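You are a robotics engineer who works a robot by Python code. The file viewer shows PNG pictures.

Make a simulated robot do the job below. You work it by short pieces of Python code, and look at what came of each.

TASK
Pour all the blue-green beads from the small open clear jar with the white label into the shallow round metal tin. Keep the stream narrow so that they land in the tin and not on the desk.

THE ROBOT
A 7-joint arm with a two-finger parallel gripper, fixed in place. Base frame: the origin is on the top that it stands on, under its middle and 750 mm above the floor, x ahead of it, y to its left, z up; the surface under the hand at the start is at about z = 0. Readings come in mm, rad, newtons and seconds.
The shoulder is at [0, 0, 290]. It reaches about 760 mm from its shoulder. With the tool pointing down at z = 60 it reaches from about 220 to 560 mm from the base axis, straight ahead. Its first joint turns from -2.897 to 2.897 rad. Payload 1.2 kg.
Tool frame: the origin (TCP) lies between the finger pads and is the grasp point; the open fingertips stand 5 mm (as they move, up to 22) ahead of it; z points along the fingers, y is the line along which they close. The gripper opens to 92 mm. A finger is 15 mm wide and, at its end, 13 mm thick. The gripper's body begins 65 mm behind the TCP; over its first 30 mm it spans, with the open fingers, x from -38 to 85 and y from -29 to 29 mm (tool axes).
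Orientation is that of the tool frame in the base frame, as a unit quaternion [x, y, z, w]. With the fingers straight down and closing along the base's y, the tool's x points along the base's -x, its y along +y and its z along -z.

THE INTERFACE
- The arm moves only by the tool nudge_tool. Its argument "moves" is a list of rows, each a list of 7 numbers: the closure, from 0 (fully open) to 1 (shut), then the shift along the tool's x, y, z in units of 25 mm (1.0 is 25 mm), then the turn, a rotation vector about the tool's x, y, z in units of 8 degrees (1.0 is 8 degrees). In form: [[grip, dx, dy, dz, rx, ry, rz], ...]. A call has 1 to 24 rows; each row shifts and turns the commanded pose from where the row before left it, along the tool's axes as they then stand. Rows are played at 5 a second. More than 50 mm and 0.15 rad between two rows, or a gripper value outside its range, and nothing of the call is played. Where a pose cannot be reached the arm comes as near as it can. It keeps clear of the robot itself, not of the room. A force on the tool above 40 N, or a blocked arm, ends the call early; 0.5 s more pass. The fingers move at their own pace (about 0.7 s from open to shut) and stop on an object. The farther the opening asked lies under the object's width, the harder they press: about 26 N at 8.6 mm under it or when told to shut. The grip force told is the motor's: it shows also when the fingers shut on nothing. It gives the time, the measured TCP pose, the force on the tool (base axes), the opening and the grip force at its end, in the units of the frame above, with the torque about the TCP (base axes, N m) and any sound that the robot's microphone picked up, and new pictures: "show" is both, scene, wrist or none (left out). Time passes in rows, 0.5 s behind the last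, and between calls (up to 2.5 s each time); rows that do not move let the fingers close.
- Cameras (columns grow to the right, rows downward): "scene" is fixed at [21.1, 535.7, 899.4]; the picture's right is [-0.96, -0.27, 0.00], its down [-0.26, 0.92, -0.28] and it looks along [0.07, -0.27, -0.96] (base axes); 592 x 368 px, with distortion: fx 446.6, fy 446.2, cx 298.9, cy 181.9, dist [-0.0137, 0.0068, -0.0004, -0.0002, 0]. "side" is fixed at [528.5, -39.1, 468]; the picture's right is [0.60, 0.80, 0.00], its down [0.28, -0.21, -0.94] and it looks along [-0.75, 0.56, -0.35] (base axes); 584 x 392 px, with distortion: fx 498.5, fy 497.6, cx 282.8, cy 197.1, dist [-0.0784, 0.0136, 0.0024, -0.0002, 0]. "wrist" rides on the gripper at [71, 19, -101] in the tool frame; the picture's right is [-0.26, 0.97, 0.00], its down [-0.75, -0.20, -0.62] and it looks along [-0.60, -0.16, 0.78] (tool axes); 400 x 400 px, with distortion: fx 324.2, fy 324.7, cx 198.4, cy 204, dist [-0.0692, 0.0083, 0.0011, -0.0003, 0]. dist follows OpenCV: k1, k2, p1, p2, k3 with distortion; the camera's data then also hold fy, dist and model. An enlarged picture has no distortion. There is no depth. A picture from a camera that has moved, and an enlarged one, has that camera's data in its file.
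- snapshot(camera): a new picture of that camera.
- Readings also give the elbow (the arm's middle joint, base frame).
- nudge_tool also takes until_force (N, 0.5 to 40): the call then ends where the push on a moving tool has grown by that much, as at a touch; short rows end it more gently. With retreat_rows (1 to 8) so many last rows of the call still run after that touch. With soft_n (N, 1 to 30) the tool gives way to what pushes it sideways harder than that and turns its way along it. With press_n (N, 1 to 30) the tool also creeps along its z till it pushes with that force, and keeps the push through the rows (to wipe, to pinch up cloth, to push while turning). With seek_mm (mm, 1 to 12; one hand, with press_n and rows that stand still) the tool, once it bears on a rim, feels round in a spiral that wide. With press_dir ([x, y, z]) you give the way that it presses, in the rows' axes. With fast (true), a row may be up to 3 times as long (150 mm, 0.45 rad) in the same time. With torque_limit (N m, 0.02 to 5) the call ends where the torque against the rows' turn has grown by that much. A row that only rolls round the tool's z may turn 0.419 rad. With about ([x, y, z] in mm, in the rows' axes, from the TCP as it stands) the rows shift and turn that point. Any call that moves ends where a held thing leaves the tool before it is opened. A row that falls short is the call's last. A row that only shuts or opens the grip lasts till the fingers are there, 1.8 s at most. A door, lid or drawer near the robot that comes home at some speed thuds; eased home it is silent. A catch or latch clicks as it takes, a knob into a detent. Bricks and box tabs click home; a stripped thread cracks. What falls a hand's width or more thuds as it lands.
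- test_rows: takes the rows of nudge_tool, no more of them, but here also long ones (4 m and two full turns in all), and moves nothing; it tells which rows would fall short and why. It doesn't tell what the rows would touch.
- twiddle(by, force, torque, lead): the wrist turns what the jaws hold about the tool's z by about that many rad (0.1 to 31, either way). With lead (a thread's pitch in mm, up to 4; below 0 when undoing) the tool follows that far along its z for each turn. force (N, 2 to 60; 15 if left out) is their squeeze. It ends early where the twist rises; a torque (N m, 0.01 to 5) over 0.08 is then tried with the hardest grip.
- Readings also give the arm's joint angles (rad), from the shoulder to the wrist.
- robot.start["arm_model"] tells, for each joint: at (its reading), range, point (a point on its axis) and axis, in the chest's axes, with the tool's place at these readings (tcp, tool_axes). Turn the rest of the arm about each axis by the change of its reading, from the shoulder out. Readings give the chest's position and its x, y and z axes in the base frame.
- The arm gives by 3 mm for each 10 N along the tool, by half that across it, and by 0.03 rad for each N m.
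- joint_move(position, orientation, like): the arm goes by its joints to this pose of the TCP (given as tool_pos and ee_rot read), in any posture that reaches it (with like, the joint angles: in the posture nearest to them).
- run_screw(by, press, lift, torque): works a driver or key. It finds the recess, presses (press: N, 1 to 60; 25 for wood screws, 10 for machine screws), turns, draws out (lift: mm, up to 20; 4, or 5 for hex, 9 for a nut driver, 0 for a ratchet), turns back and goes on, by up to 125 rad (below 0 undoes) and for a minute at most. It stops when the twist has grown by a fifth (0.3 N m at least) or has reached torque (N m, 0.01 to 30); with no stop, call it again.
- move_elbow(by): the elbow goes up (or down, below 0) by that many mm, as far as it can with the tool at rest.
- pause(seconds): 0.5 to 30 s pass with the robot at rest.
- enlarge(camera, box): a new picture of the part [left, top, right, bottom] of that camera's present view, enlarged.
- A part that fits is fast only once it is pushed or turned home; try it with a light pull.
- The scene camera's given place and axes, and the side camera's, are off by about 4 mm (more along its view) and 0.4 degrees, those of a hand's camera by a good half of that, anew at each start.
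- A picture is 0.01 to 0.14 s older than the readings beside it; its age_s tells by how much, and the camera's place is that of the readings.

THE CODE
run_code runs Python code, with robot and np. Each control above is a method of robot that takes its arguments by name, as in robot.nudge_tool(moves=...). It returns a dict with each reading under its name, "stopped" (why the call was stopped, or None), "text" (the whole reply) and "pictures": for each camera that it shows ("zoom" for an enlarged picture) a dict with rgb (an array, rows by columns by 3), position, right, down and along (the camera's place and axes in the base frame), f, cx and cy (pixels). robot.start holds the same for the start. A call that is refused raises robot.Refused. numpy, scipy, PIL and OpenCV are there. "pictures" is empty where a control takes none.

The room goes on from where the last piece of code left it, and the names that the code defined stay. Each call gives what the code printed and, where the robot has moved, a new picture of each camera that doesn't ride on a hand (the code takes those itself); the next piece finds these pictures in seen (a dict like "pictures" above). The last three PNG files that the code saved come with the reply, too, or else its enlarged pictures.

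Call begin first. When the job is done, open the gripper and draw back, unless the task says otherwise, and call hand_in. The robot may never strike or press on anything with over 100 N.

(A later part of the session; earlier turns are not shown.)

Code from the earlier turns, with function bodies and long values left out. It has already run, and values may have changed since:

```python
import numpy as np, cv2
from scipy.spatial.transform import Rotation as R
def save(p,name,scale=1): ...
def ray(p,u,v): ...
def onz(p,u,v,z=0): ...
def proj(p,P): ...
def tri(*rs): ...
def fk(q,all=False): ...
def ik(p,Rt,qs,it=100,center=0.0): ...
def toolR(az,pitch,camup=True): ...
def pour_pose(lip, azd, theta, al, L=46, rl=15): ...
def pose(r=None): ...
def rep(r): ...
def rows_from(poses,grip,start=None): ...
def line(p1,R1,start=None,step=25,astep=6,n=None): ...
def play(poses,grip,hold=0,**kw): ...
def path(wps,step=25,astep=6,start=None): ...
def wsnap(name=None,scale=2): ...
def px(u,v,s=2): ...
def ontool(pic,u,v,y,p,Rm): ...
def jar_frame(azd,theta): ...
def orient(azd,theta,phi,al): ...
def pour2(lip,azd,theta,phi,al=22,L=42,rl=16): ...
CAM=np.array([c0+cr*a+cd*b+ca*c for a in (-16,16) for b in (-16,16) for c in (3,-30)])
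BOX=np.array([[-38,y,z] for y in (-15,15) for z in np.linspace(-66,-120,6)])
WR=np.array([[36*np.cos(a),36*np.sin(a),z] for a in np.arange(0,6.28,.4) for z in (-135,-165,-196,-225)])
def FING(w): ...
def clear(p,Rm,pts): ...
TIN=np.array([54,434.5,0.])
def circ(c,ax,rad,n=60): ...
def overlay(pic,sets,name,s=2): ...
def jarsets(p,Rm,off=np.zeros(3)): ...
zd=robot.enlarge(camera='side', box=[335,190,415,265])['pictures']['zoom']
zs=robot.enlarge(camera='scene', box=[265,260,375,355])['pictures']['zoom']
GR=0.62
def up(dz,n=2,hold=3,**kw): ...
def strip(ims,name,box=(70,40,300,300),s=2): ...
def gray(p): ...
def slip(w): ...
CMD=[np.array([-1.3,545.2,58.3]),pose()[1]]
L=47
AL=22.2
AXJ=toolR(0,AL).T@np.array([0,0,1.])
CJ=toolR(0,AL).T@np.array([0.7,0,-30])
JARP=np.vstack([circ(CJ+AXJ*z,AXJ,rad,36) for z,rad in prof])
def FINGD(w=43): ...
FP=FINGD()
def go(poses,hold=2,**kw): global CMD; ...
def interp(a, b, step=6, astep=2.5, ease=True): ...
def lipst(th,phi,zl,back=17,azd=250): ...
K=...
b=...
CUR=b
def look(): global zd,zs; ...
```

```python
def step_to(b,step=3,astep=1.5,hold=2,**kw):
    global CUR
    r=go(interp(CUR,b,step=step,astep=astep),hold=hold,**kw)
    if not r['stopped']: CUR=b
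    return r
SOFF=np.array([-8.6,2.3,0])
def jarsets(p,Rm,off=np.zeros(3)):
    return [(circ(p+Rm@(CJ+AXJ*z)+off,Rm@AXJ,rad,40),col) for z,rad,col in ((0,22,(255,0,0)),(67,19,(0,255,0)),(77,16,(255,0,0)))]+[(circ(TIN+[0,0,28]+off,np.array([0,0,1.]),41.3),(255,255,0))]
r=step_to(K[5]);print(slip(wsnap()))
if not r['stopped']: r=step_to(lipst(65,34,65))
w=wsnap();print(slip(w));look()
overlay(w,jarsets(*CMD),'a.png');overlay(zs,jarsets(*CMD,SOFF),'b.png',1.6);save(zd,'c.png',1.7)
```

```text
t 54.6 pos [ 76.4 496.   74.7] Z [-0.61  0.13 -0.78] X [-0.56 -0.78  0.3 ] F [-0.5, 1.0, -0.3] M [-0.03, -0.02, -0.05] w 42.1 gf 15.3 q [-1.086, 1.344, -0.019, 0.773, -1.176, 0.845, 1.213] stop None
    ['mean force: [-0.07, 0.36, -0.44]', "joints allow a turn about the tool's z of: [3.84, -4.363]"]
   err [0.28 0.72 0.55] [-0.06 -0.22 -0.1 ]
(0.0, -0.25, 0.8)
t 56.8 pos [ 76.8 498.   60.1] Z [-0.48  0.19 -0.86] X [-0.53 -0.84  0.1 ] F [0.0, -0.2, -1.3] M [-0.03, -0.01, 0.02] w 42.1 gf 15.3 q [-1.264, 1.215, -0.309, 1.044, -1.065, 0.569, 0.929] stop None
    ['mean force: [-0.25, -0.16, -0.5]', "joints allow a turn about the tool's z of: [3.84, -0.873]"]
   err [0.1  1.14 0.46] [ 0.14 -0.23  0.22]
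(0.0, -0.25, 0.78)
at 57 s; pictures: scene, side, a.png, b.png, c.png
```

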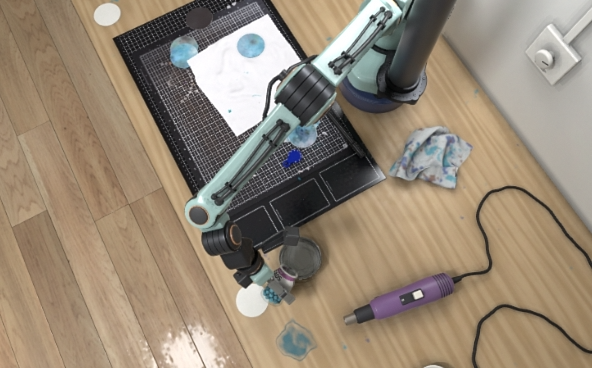

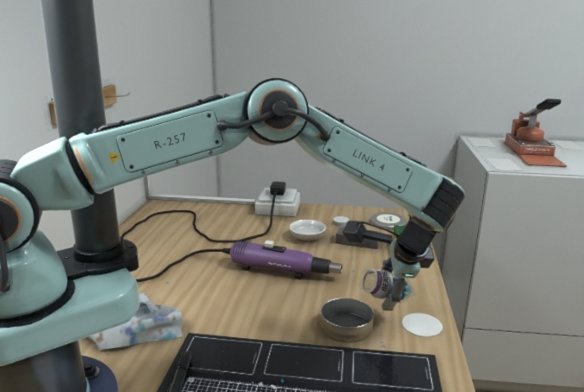

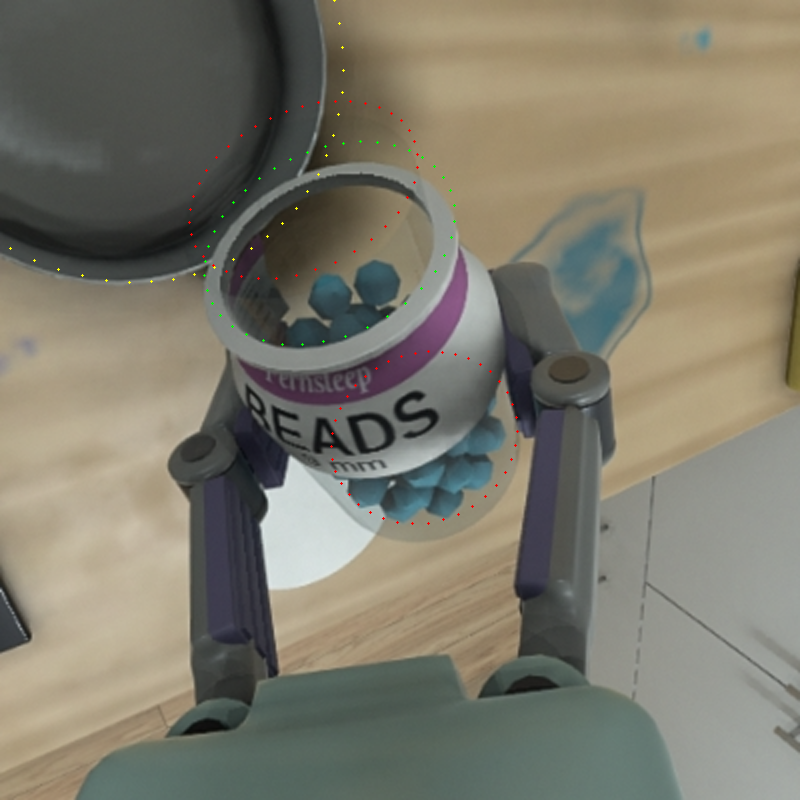

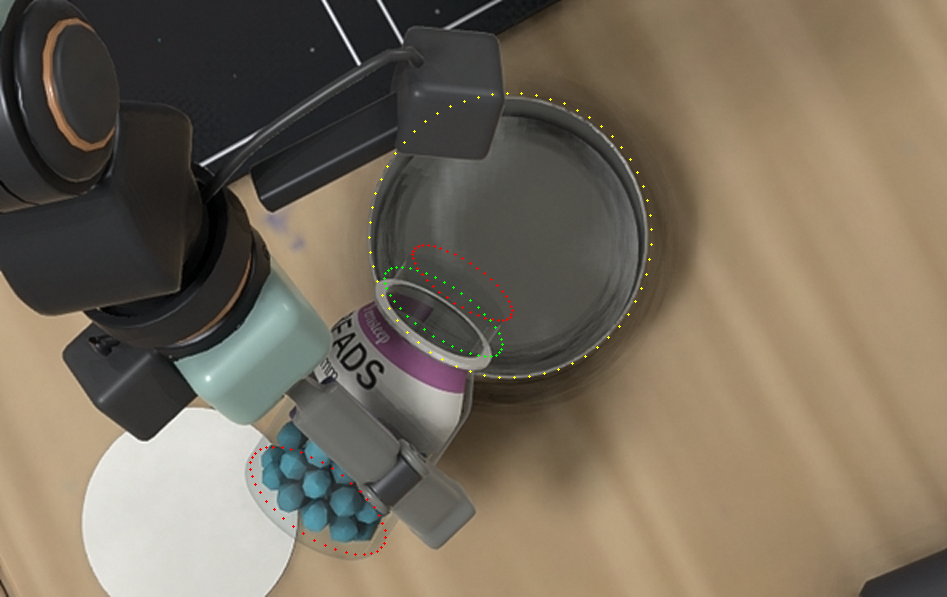

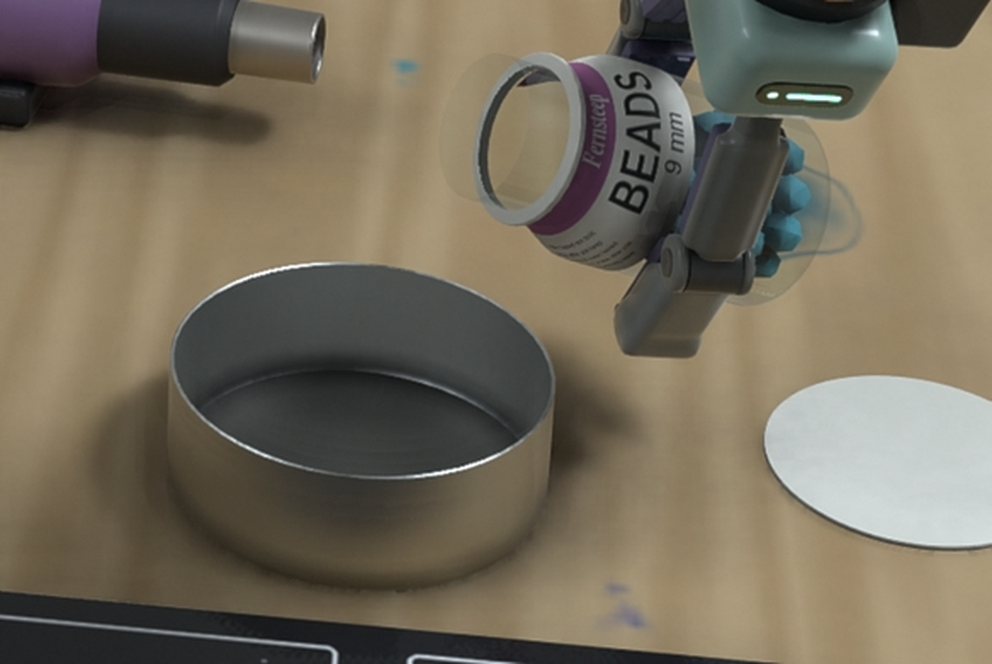

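```python
prof=[(0,22.5),(10,22.5),(20,22.5),(30,22.5),(36,22.5),(42,22.5),(46,22.5),(50,22),(54,20.5),(58,18.5),(61,17),(62,19.3),(66,19.3),(70,16.3),(76,16.3)]
JARP=np.vstack([circ(CJ+AXJ*z,AXJ,rad,36) for z,rad in prof])
BK=13
PK=[lipst(72,32,55,BK),lipst(80,30,48,BK),lipst(88,30,43,BK),lipst(96,30,39,BK),lipst(104,30,35,BK),lipst(112,30,31.5,BK),lipst(120,30,29,BK),lipst(128,28,28,BK),lipst(136,22,31,BK),lipst(145,15,44,BK)]
print(robot.test_rows(moves=rows_from([(k[0],orient(k[3],k[1],k[2],AL)) for k in PK],GR,start=tuple(CMD)))['text'])
for a,b in zip([CUR]+PK[:-1],PK):
    ps=interp(a,b)
    print(b[0].round(),b[1:],len(ps),[np.min([clear(p,Rt,P) for p,Rt in ps],0).tolist() for P in (JARP,FP,CAM)])
```

```text
every row is in reach
[ 75. 493.  56.] (72, 32, 250) 3 [[24, 9], [19, 10], [134, 105]]
[ 75. 493.  56.] (80, 30, 250) 4 [[25, 7], [18, 12], [121, 92]]
[ 75. 491.  57.] (88, 30, 250) 4 [[29, 6], [18, 14], [108, 79]]
[ 74. 489.  60.] (96, 30, 250) 4 [[35, 6], [20, 16], [94, 68]]
[ 73. 486.  62.] (104, 30, 250) 4 [[34, 6], [22, 18], [80, 57]]
[ 71. 482.  64.] (112, 30, 250) 4 [[31, 6], [25, 18], [65, 48]]
[ 70. 477.  66.] (120, 30, 250) 4 [[29, 7], [29, 19], [50, 41]]
[ 68. 472.  70.] (128, 28, 250) 4 [[28, 9], [34, 21], [33, 38]]
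[ 66. 467.  76.] (136, 22, 250) 4 [[28, 12], [42, 24], [20, 38]]
[ 63. 460.  92.] (145, 15, 250) 5 [[33, 20], [55, 32], [15, 37]]
at 57 s; pictures: scene, side
```

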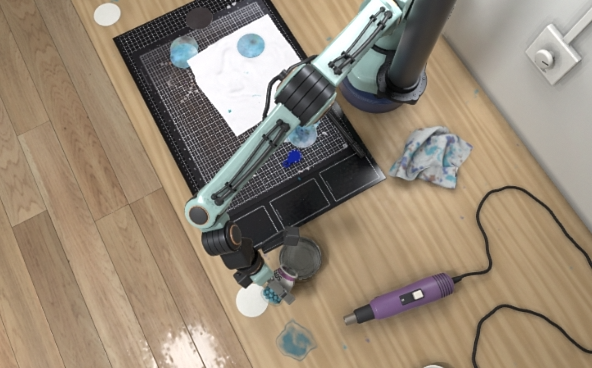

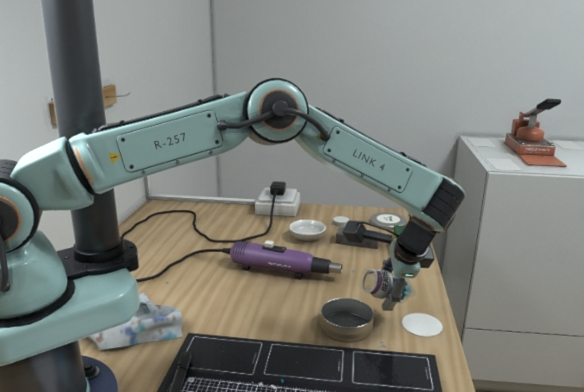

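```python
for b in PK[:2]:
    r=step_to(b,step=2,astep=1.0,until_force=4)
    if r['stopped']: break
w=wsnap('a.png');print(slip(w));look()
```

```text
t 59.1 pos [ 75.1 493.3  56.1] Z [-0.42  0.27 -0.87] X [-0.52 -0.85 -0.02] F [0.3, 0.2, -0.4] M [0.02, -0.03, 0.02] w 42.1 gf 15.7 q [-1.337, 1.133, -0.368, 1.262, -0.949, 0.407, 0.733] stop None
    ['mean force: [-0.43, 0.15, -0.64]', "joints allow a turn about the tool's z of: [3.84, 0.0]"]
   err [-0.33 -0.07  0.41] [-0.15 -0.22  0.18]
t 61.5 pos [ 75.8 494.7  56.5] Z [-0.35  0.37 -0.86] X [-0.51 -0.85 -0.16] F [0.1, 0.1, -0.6] M [0.01, -0.05, 0.0] w 42.1 gf 15.0 q [-1.326, 1.04, -0.262, 1.457, -0.735, 0.279, 0.494] stop None
    ['mean force: [-0.27, -0.3, -0.28]', "joints allow a turn about the tool's z of: [3.665, 0.0]"]
   err [0.57 1.88 0.9 ] [-0.15 -0.35  0.15]
(0.0, -0.25, 0.6)
at 62 s; pictures: scene, side, a.png, b.png, c.png
```

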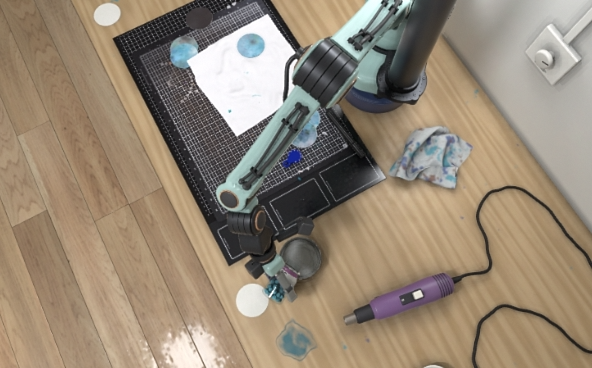

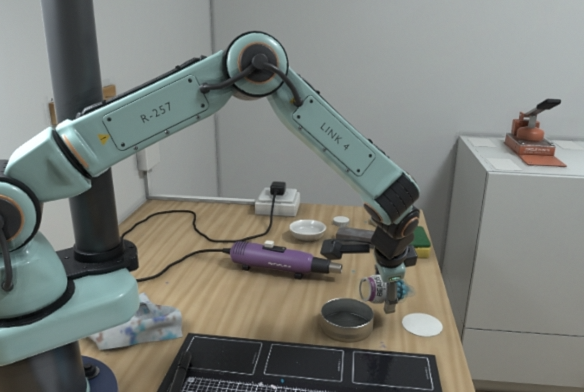

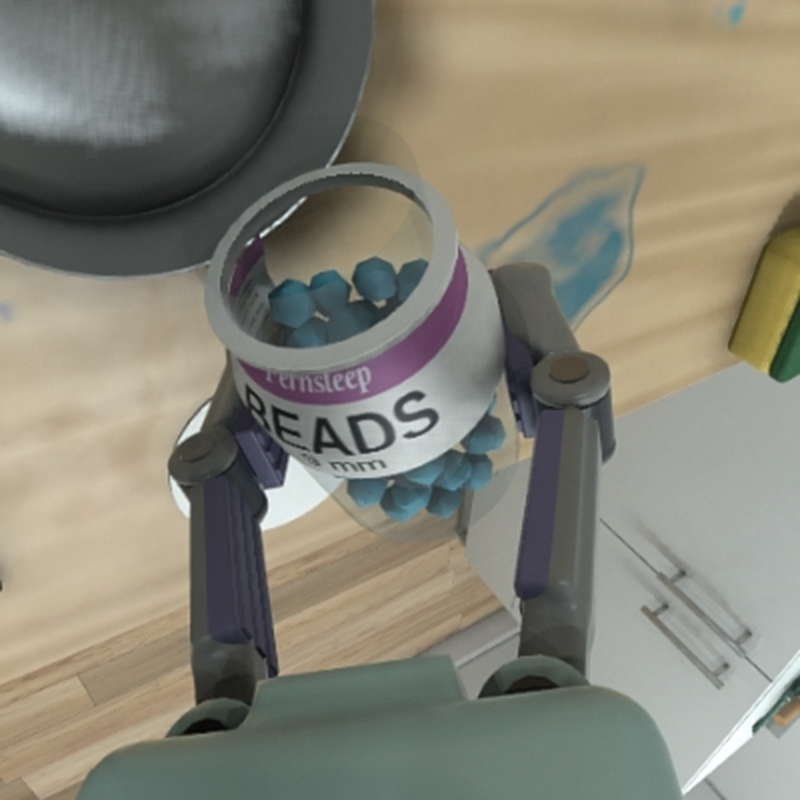

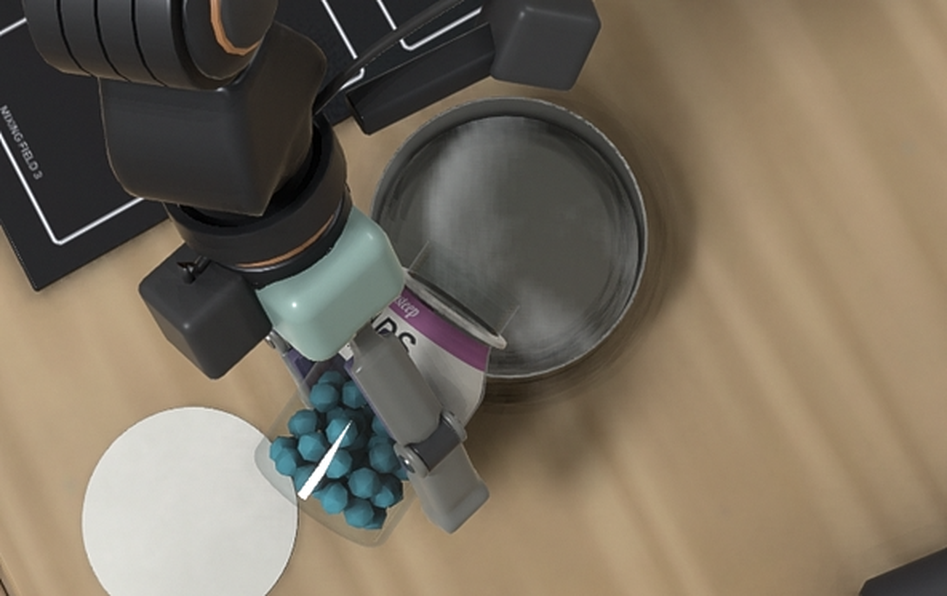

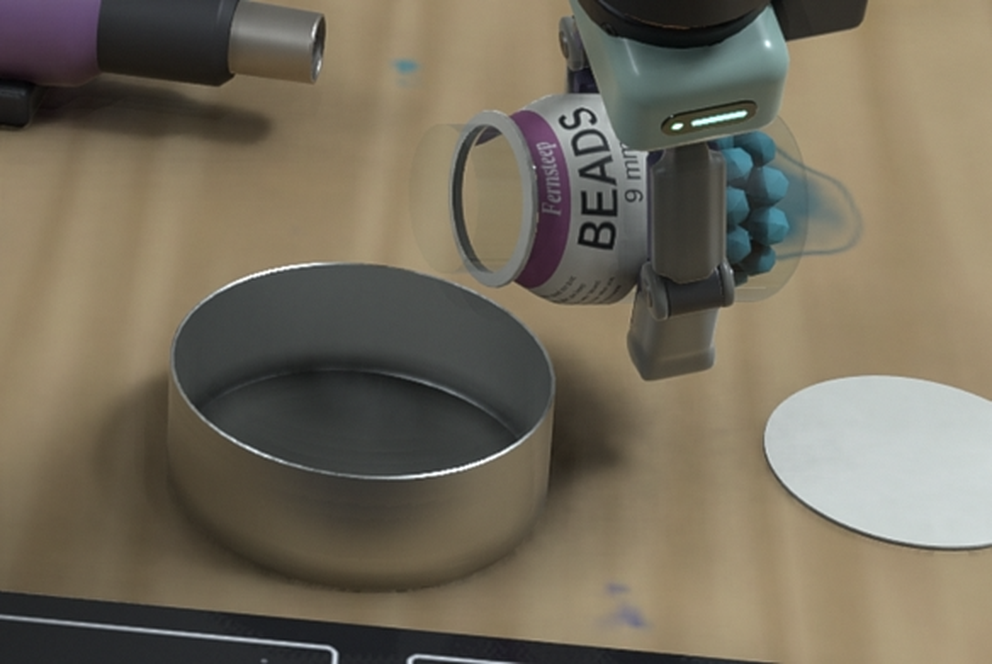

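```python
for b in (PK[2],lipst(92,30,41,BK)):
    r=step_to(b,step=2,astep=0.7,until_force=4)
    if r['stopped']: break
w=wsnap('a.png');print(slip(w));look()
```

```text
t 64.8 pos [ 73.9 492.9  58.4] Z [-0.32  0.49 -0.81] X [-0.5  -0.82 -0.29] F [-0.3, 0.1, -0.1] M [-0.01, 0.01, -0.01] w 42.1 gf 15.3 q [-1.328, 0.993, -0.241, 1.604, -0.675, 0.089, 0.353] stop None
    ['mean force: [-0.23, 0.13, -0.34]', "joints allow a turn about the tool's z of: [3.84, -0.175]"]
   err [-0.8   1.52  1.05] [-0.02 -0.1   0.08]
t 66.6 pos [ 73.9 492.1  58.4] Z [-0.29  0.54 -0.79] X [-0.49 -0.79 -0.36] F [-0.7, 0.2, -0.8] M [0.02, 0.03, -0.01] w 42.1 gf 15.6 q [-1.332, 0.979, -0.243, 1.67, -0.67, -0.016, 0.286] stop None
    ['mean force: [0.15, -0.33, -0.62]', "joints allow a turn about the tool's z of: [3.84, 0.0]"]
   err [-0.42  1.77 -0.23] [ 0.11 -0.13  0.03]
(0.25, -0.25, 0.68)
at 67 s; pictures: scene, side, a.png, b.png, c.png
```

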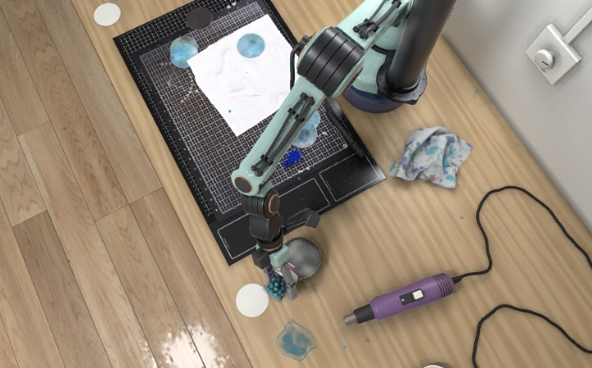

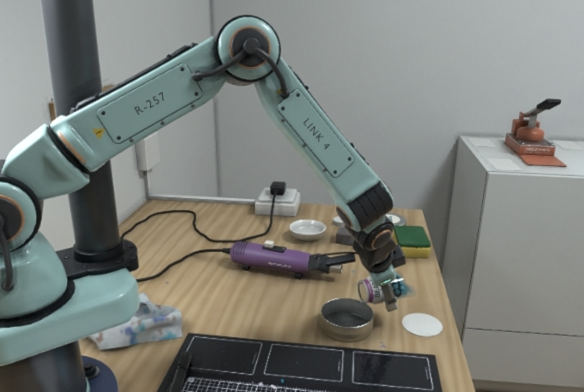

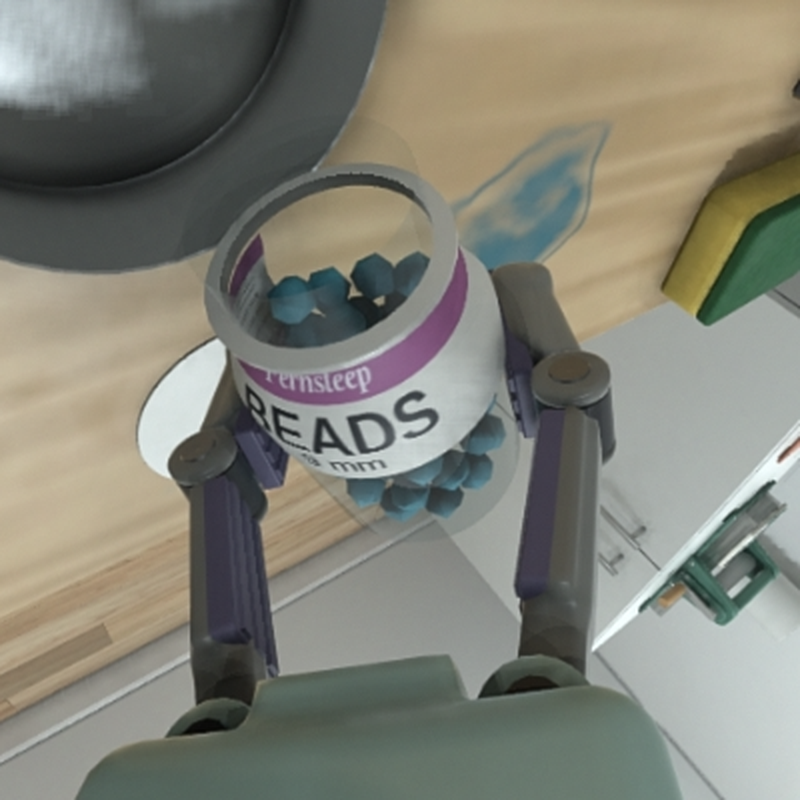

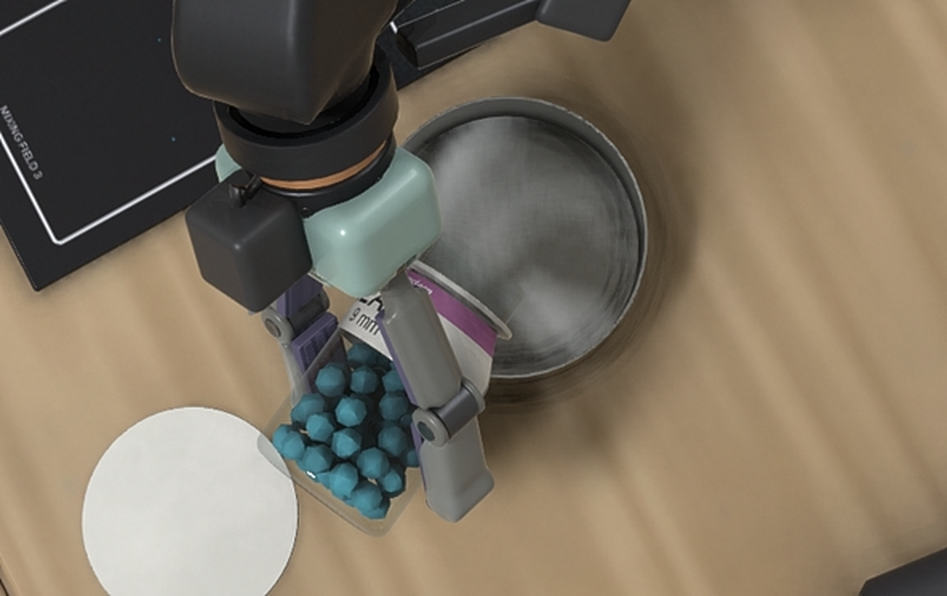

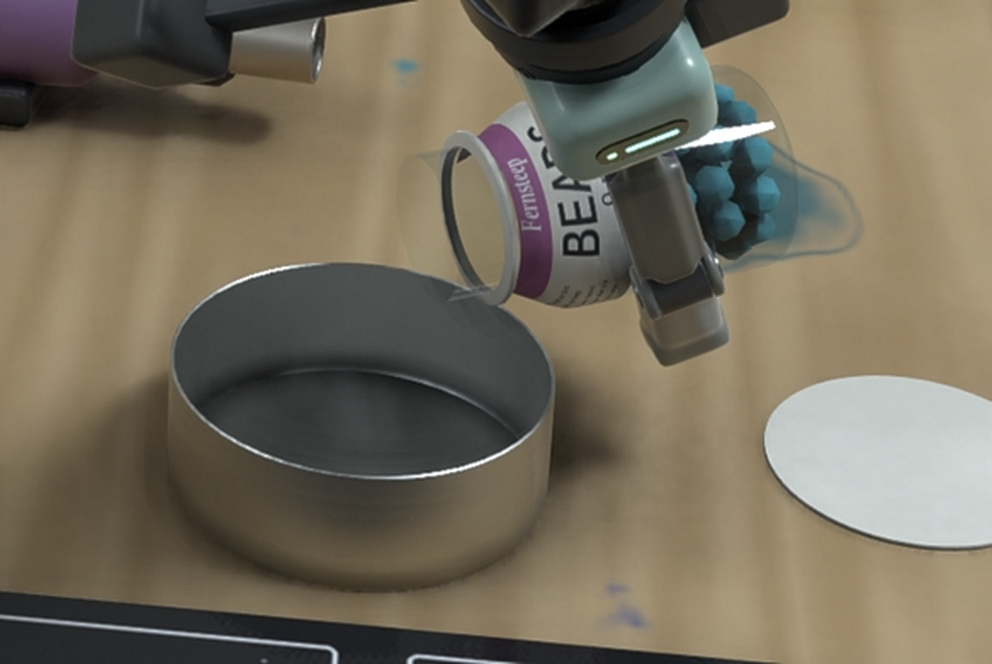

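```python
for b in (lipst(96,30,38.5,BK),lipst(100,30,36,BK)):
    r=step_to(b,step=2,astep=0.5,hold=3,until_force=4)
    if r['stopped']: break
w=wsnap('a.png');print(slip(w));look()
```

```text
t 69.0 pos [ 75.  489.6  59.5] Z [-0.28  0.59 -0.76] X [-0.48 -0.77 -0.42] F [0.0, 0.7, -1.0] M [0.01, 0.01, 0.0] w 42.1 gf 15.7 q [-1.337, 0.97, -0.243, 1.726, -0.663, -0.112, 0.229] stop None
    ['mean force: [0.05, 0.18, -0.32]', "joints allow a turn about the tool's z of: [3.84, 0.0]"]
   err [1.14 0.53 0.17] [-0.15 -0.19  0.14]
t 71.4 pos [ 73.9 489.   60.9] Z [-0.26  0.64 -0.73] X [-0.47 -0.74 -0.49] F [0.6, -0.3, -2.2] M [-0.02, -0.02, -0.01] w 42.1 gf 16.4 q [-1.339, 0.967, -0.239, 1.782, -0.663, -0.22, 0.162] stop None
    ['mean force: [-0.22, -0.12, -0.17]', "joints allow a turn about the tool's z of: [3.84, 0.0]"]
   err [0.57 1.4  0.98] [-0.01 -0.33  0.  ]
(0.25, 0.0, 0.66)
at 71 s; pictures: scene, side, a.png, b.png, c.png
```

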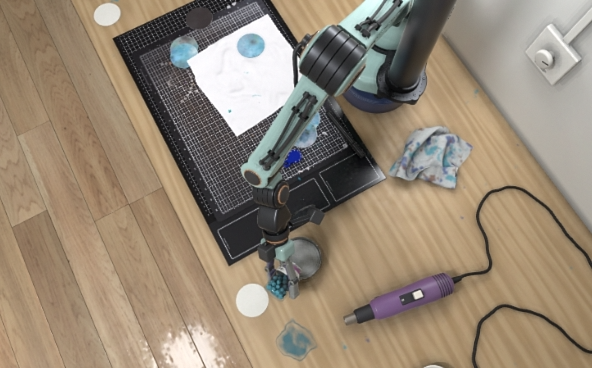

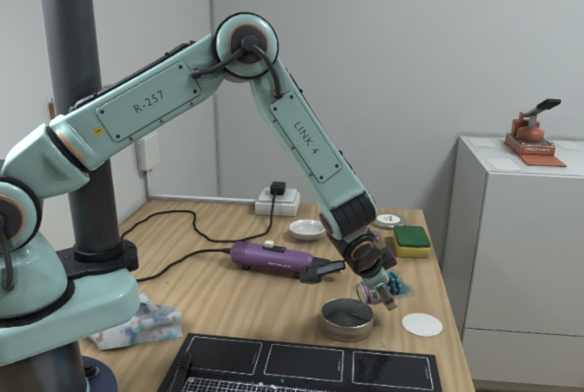

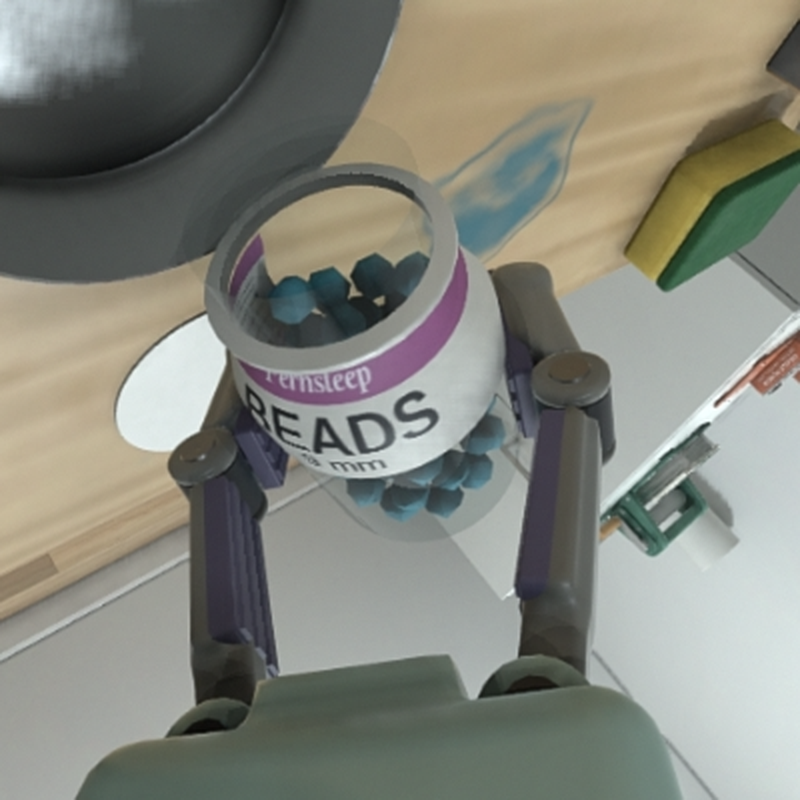

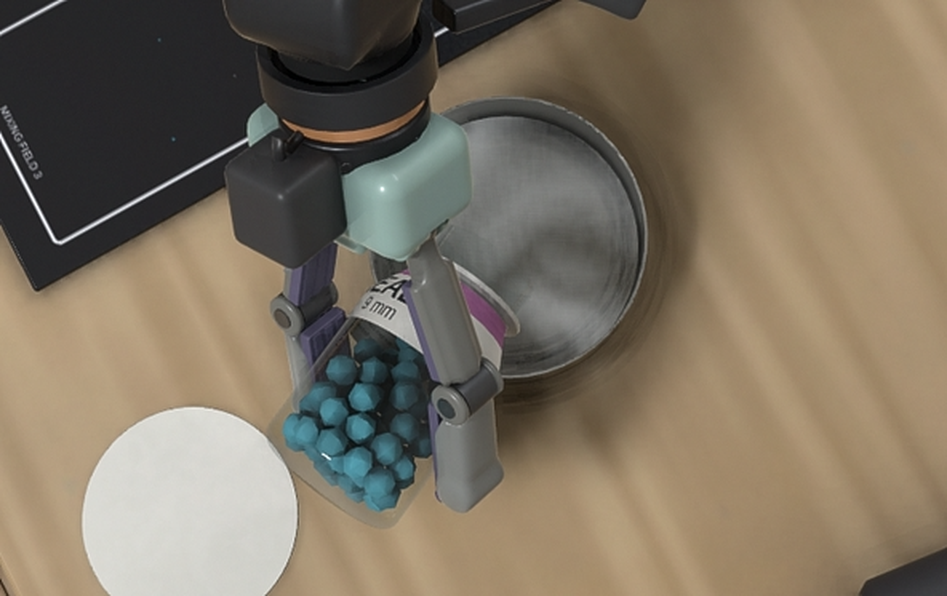

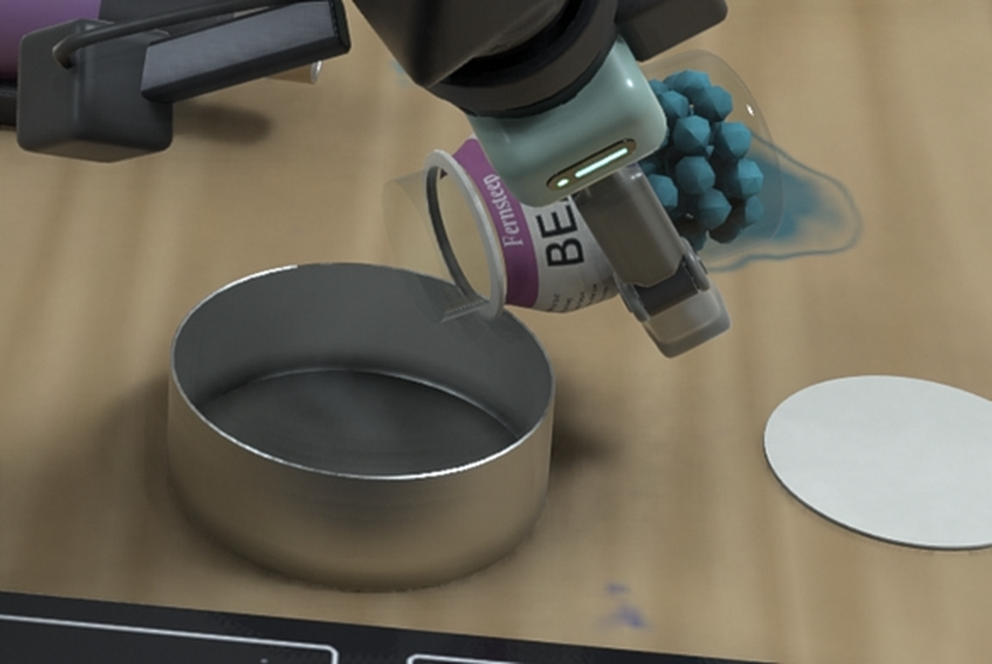

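```python
b=lipst(102,58,36,BK)
ps=interp(CUR,b,astep=1.5)
print([np.min([clear(p,Rt,P) for p,Rt in ps],0).tolist() for P in (JARP,FP,CAM,BOX,WR)])
t=robot.test_rows(moves=rows_from(ps,GR,start=tuple(CMD)))['text'];print(t)
if t.startswith('every'):
    r=step_to(b,step=2,astep=1.4,hold=3,until_force=4)
    w=wsnap('a.png');print(slip(w));look()
```

```text
[[34, 5], [19, 13], [69, 50], [90, 80], [83, 91]]
every row is in reach
t 76.4 pos [ 73.7 488.4  62.6] Z [-0.58  0.71 -0.4 ] X [-0.6  -0.7  -0.39] F [1.1, 0.1, -0.2] M [-0.02, -0.02, -0.02] w 42.1 gf 15.7 q [-1.023, 1.232, -0.103, 1.559, -1.162, -0.152, 0.024] stop None
    ['mean force: [-0.12, 0.26, -0.39]', "joints allow a turn about the tool's z of: [4.014, -3.142]"]
   err [0.67 1.61 1.18] [-0.01  0.07  0.05]
(0.0, -0.25, 0.58)
at 76 s; pictures: scene, side, a.png, b.png, c.png
```

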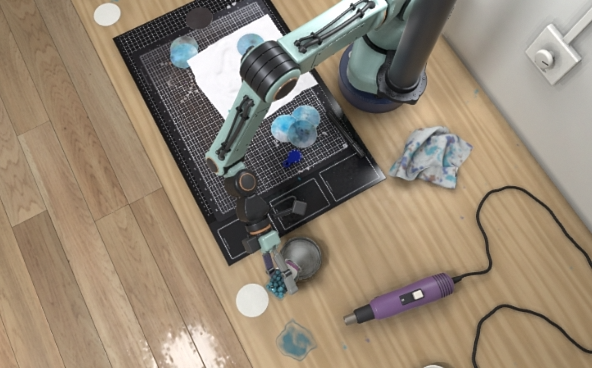

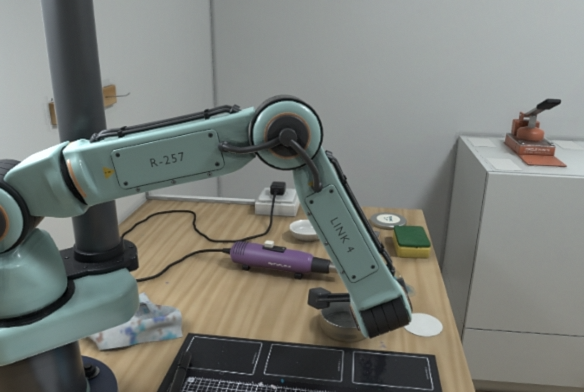

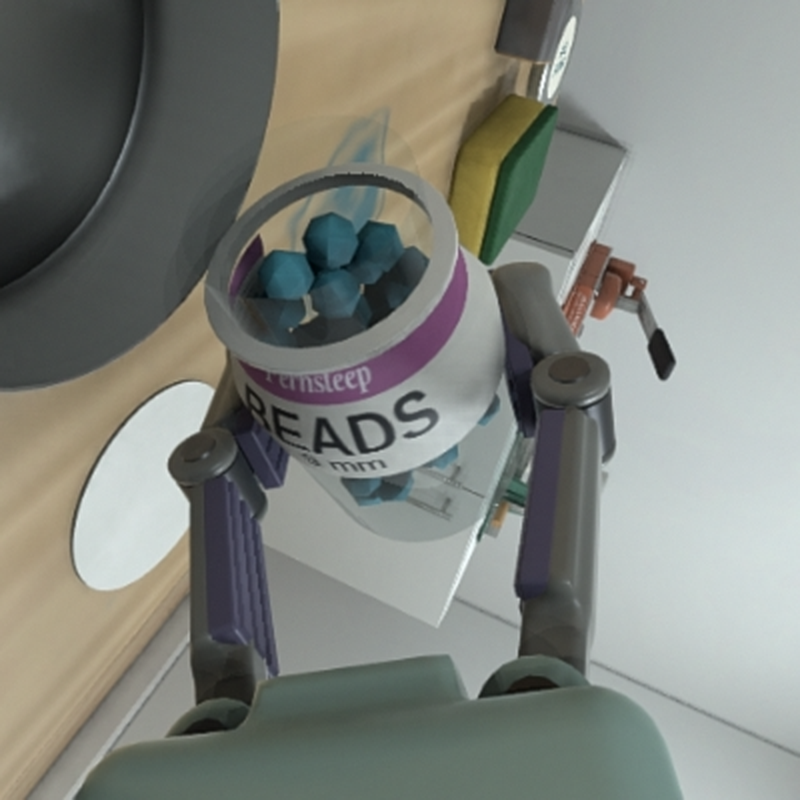

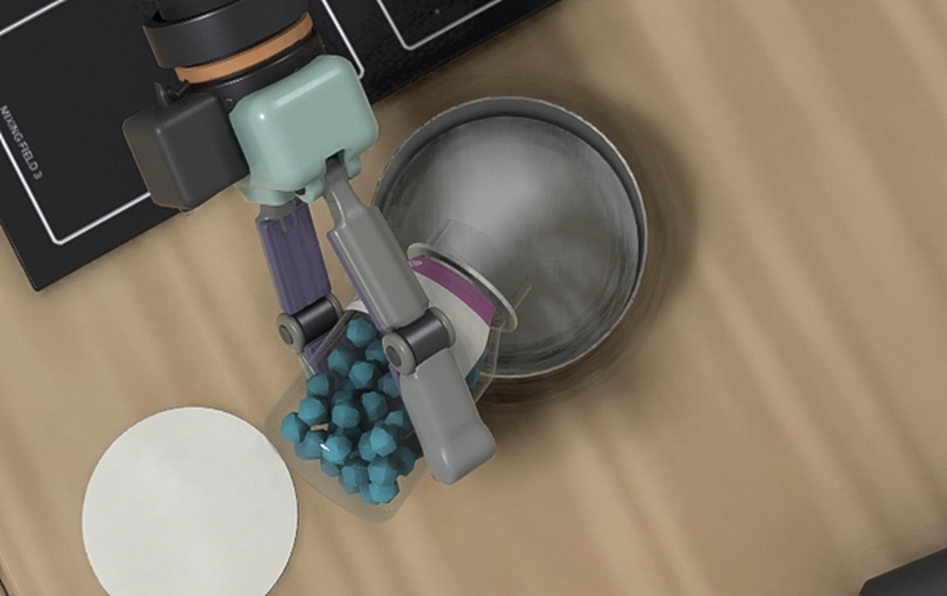

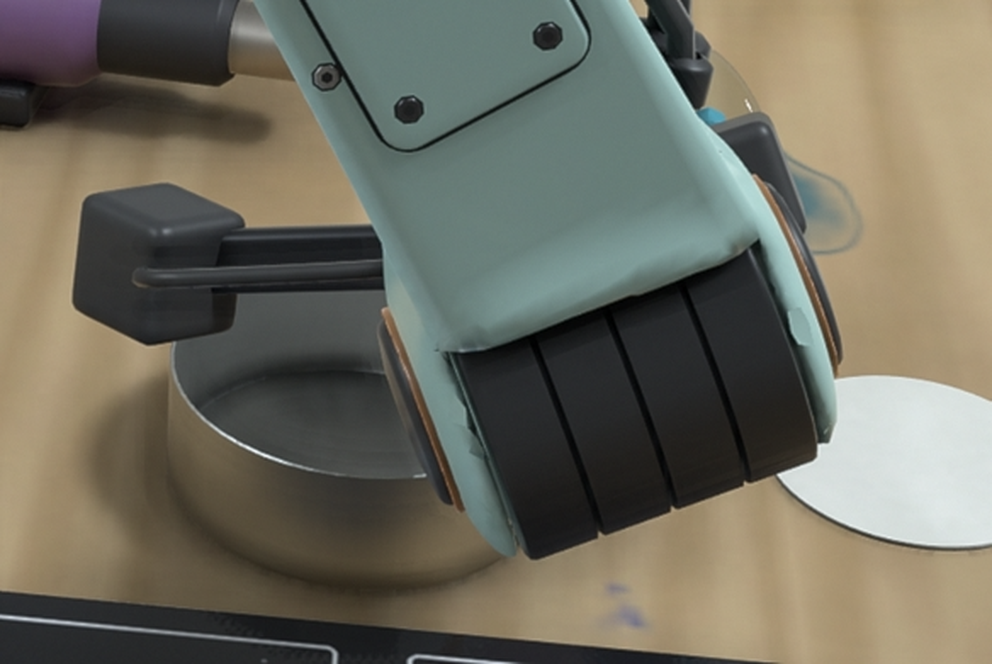

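```python
def safe_step(b,**kw):
    ps=interp(CUR,b,astep=2.5)
    print('clear',[np.min([clear(p,Rt,P) for p,Rt in ps],0).tolist() for P in (JARP,FP,CAM,BOX,WR)])
    t=robot.test_rows(moves=rows_from(ps[:24],GR,start=tuple(CMD)))['text'];print(t)
    if t.startswith('every'): return step_to(b,**kw)
r=safe_step(lipst(107,32,33,BK),step=2,astep=1.3,hold=3,until_force=4)
w=wsnap('a.png');print(slip(w));look()
```

```text
clear [[32, 6], [20, 13], [69, 51], [92, 81], [85, 92]]
every row is in reach
t 81.4 pos [ 72.7 485.4  64.4] Z [-0.26  0.72 -0.64] X [-0.46 -0.68 -0.58] F [-0.6, -0.3, 0.3] M [-0.03, 0.0, -0.01] w 42.1 gf 15.5 q [-1.292, 0.984, -0.209, 1.852, -0.731, -0.384, 0.01] stop None
    ['mean force: [-0.05, 0.0, -0.4]', "joints allow a turn about the tool's z of: [4.014, -0.349]"]
   err [0.48 0.84 2.36] [ 0.08 -0.28  0.12]
(0.25, -0.25, 0.62)
at 83 s; pictures: scene, side, a.png, b.png, c.png
```

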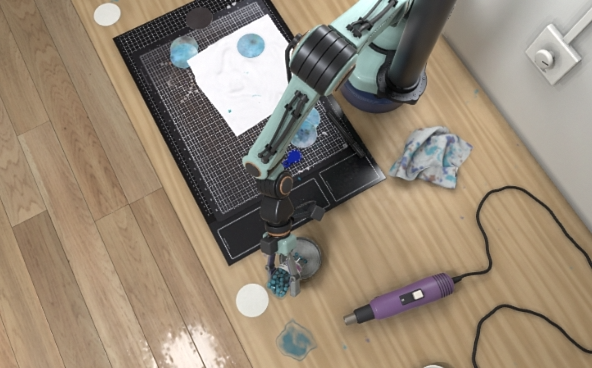

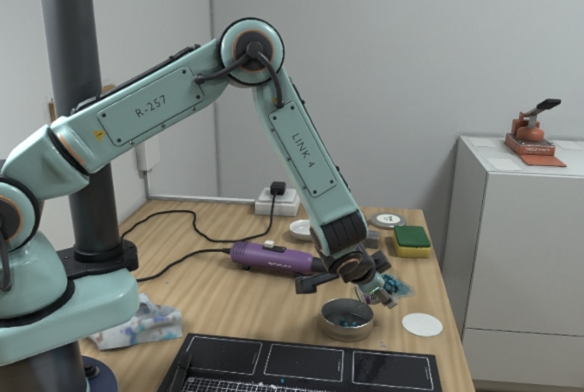

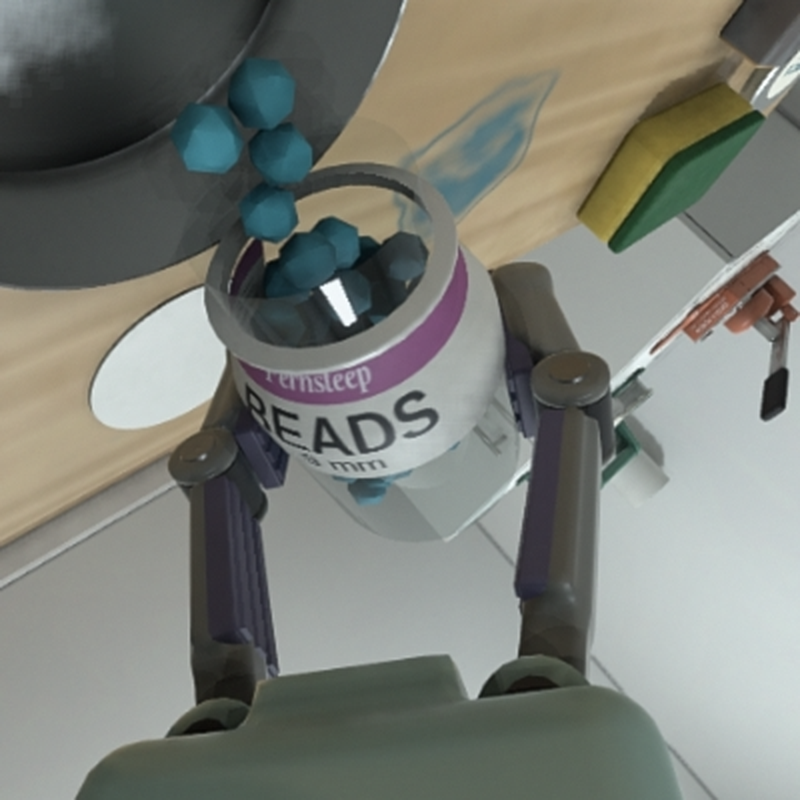

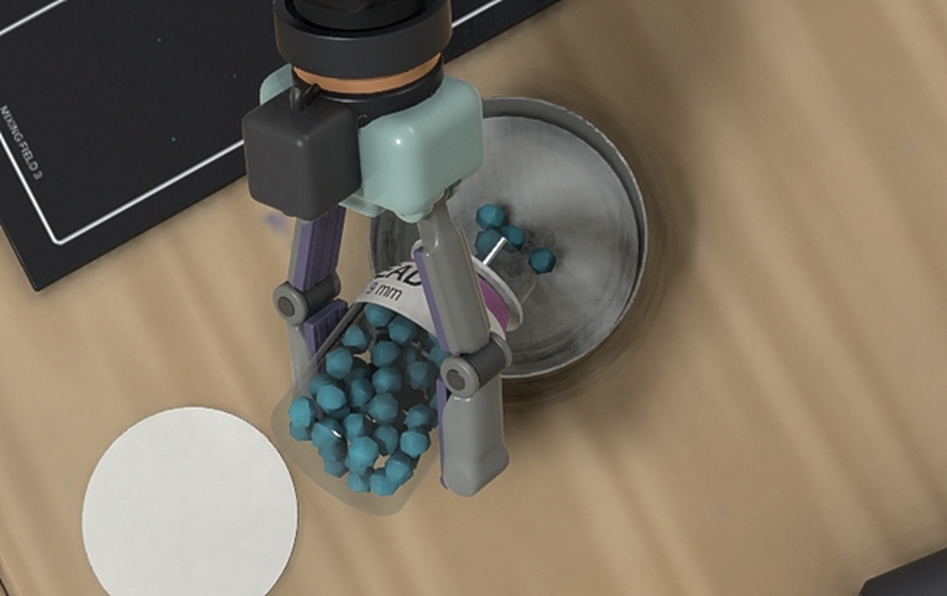

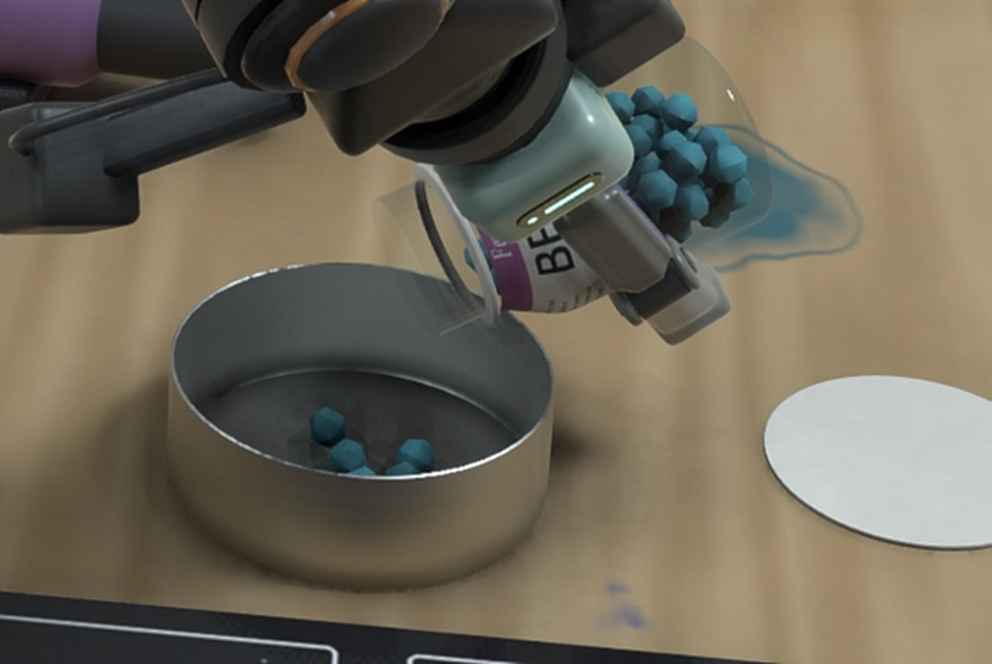

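```python
r=safe_step(lipst(112,36,30.5,BK+1),step=2,astep=0.45,hold=5,until_force=4)
if r and not r['stopped']: r=safe_step(lipst(116,32,29,BK+1),step=2,astep=0.4,hold=5,until_force=4)
w=wsnap('a.png');print(slip(w));look()
```

```text
clear [[30, 6], [25, 18], [62, 45], [115, 91], [108, 96]]
every row is in reach
t 87.3 pos [ 71.3 485.2  62.9] Z [-0.3   0.78 -0.55] X [-0.46 -0.62 -0.63] F [-0.3, 0.0, -0.8] M [-0.02, -0.02, -0.01] w 42.1 gf 15.6 q [-1.23, 1.04, -0.188, 1.862, -0.866, -0.469, -0.138] stop None
    ['mean force: [-0.23, -0.09, -0.44]', "joints allow a turn about the tool's z of: [4.014, -0.873]"]
   err [-0.34  2.23 -0.04] [ 0.07 -0.24  0.17]
clear [[29, 6], [27, 19], [56, 42], [116, 91], [107, 95]]
every row is in reach
t 91.5 pos [ 71.6 480.3  65.3] Z [-0.23  0.81 -0.54] X [-0.42 -0.58 -0.69] F [0.4, 0.2, -1.1] M [0.01, 0.0, 0.0] w 42.1 gf 15.9 q [-1.258, 1.023, -0.183, 1.925, -0.819, -0.579, -0.194] stop None
    ['mean force: [-0.05, 0.04, -0.56]', "joints allow a turn about the tool's z of: [4.014, -0.524]"]
   err [ 0.76 -0.46  1.32] [-0.12 -0.07  0.33]
(0.25, -0.25, 0.59)
at 92 s; pictures: scene, side, a.png, b.png, c.png
```

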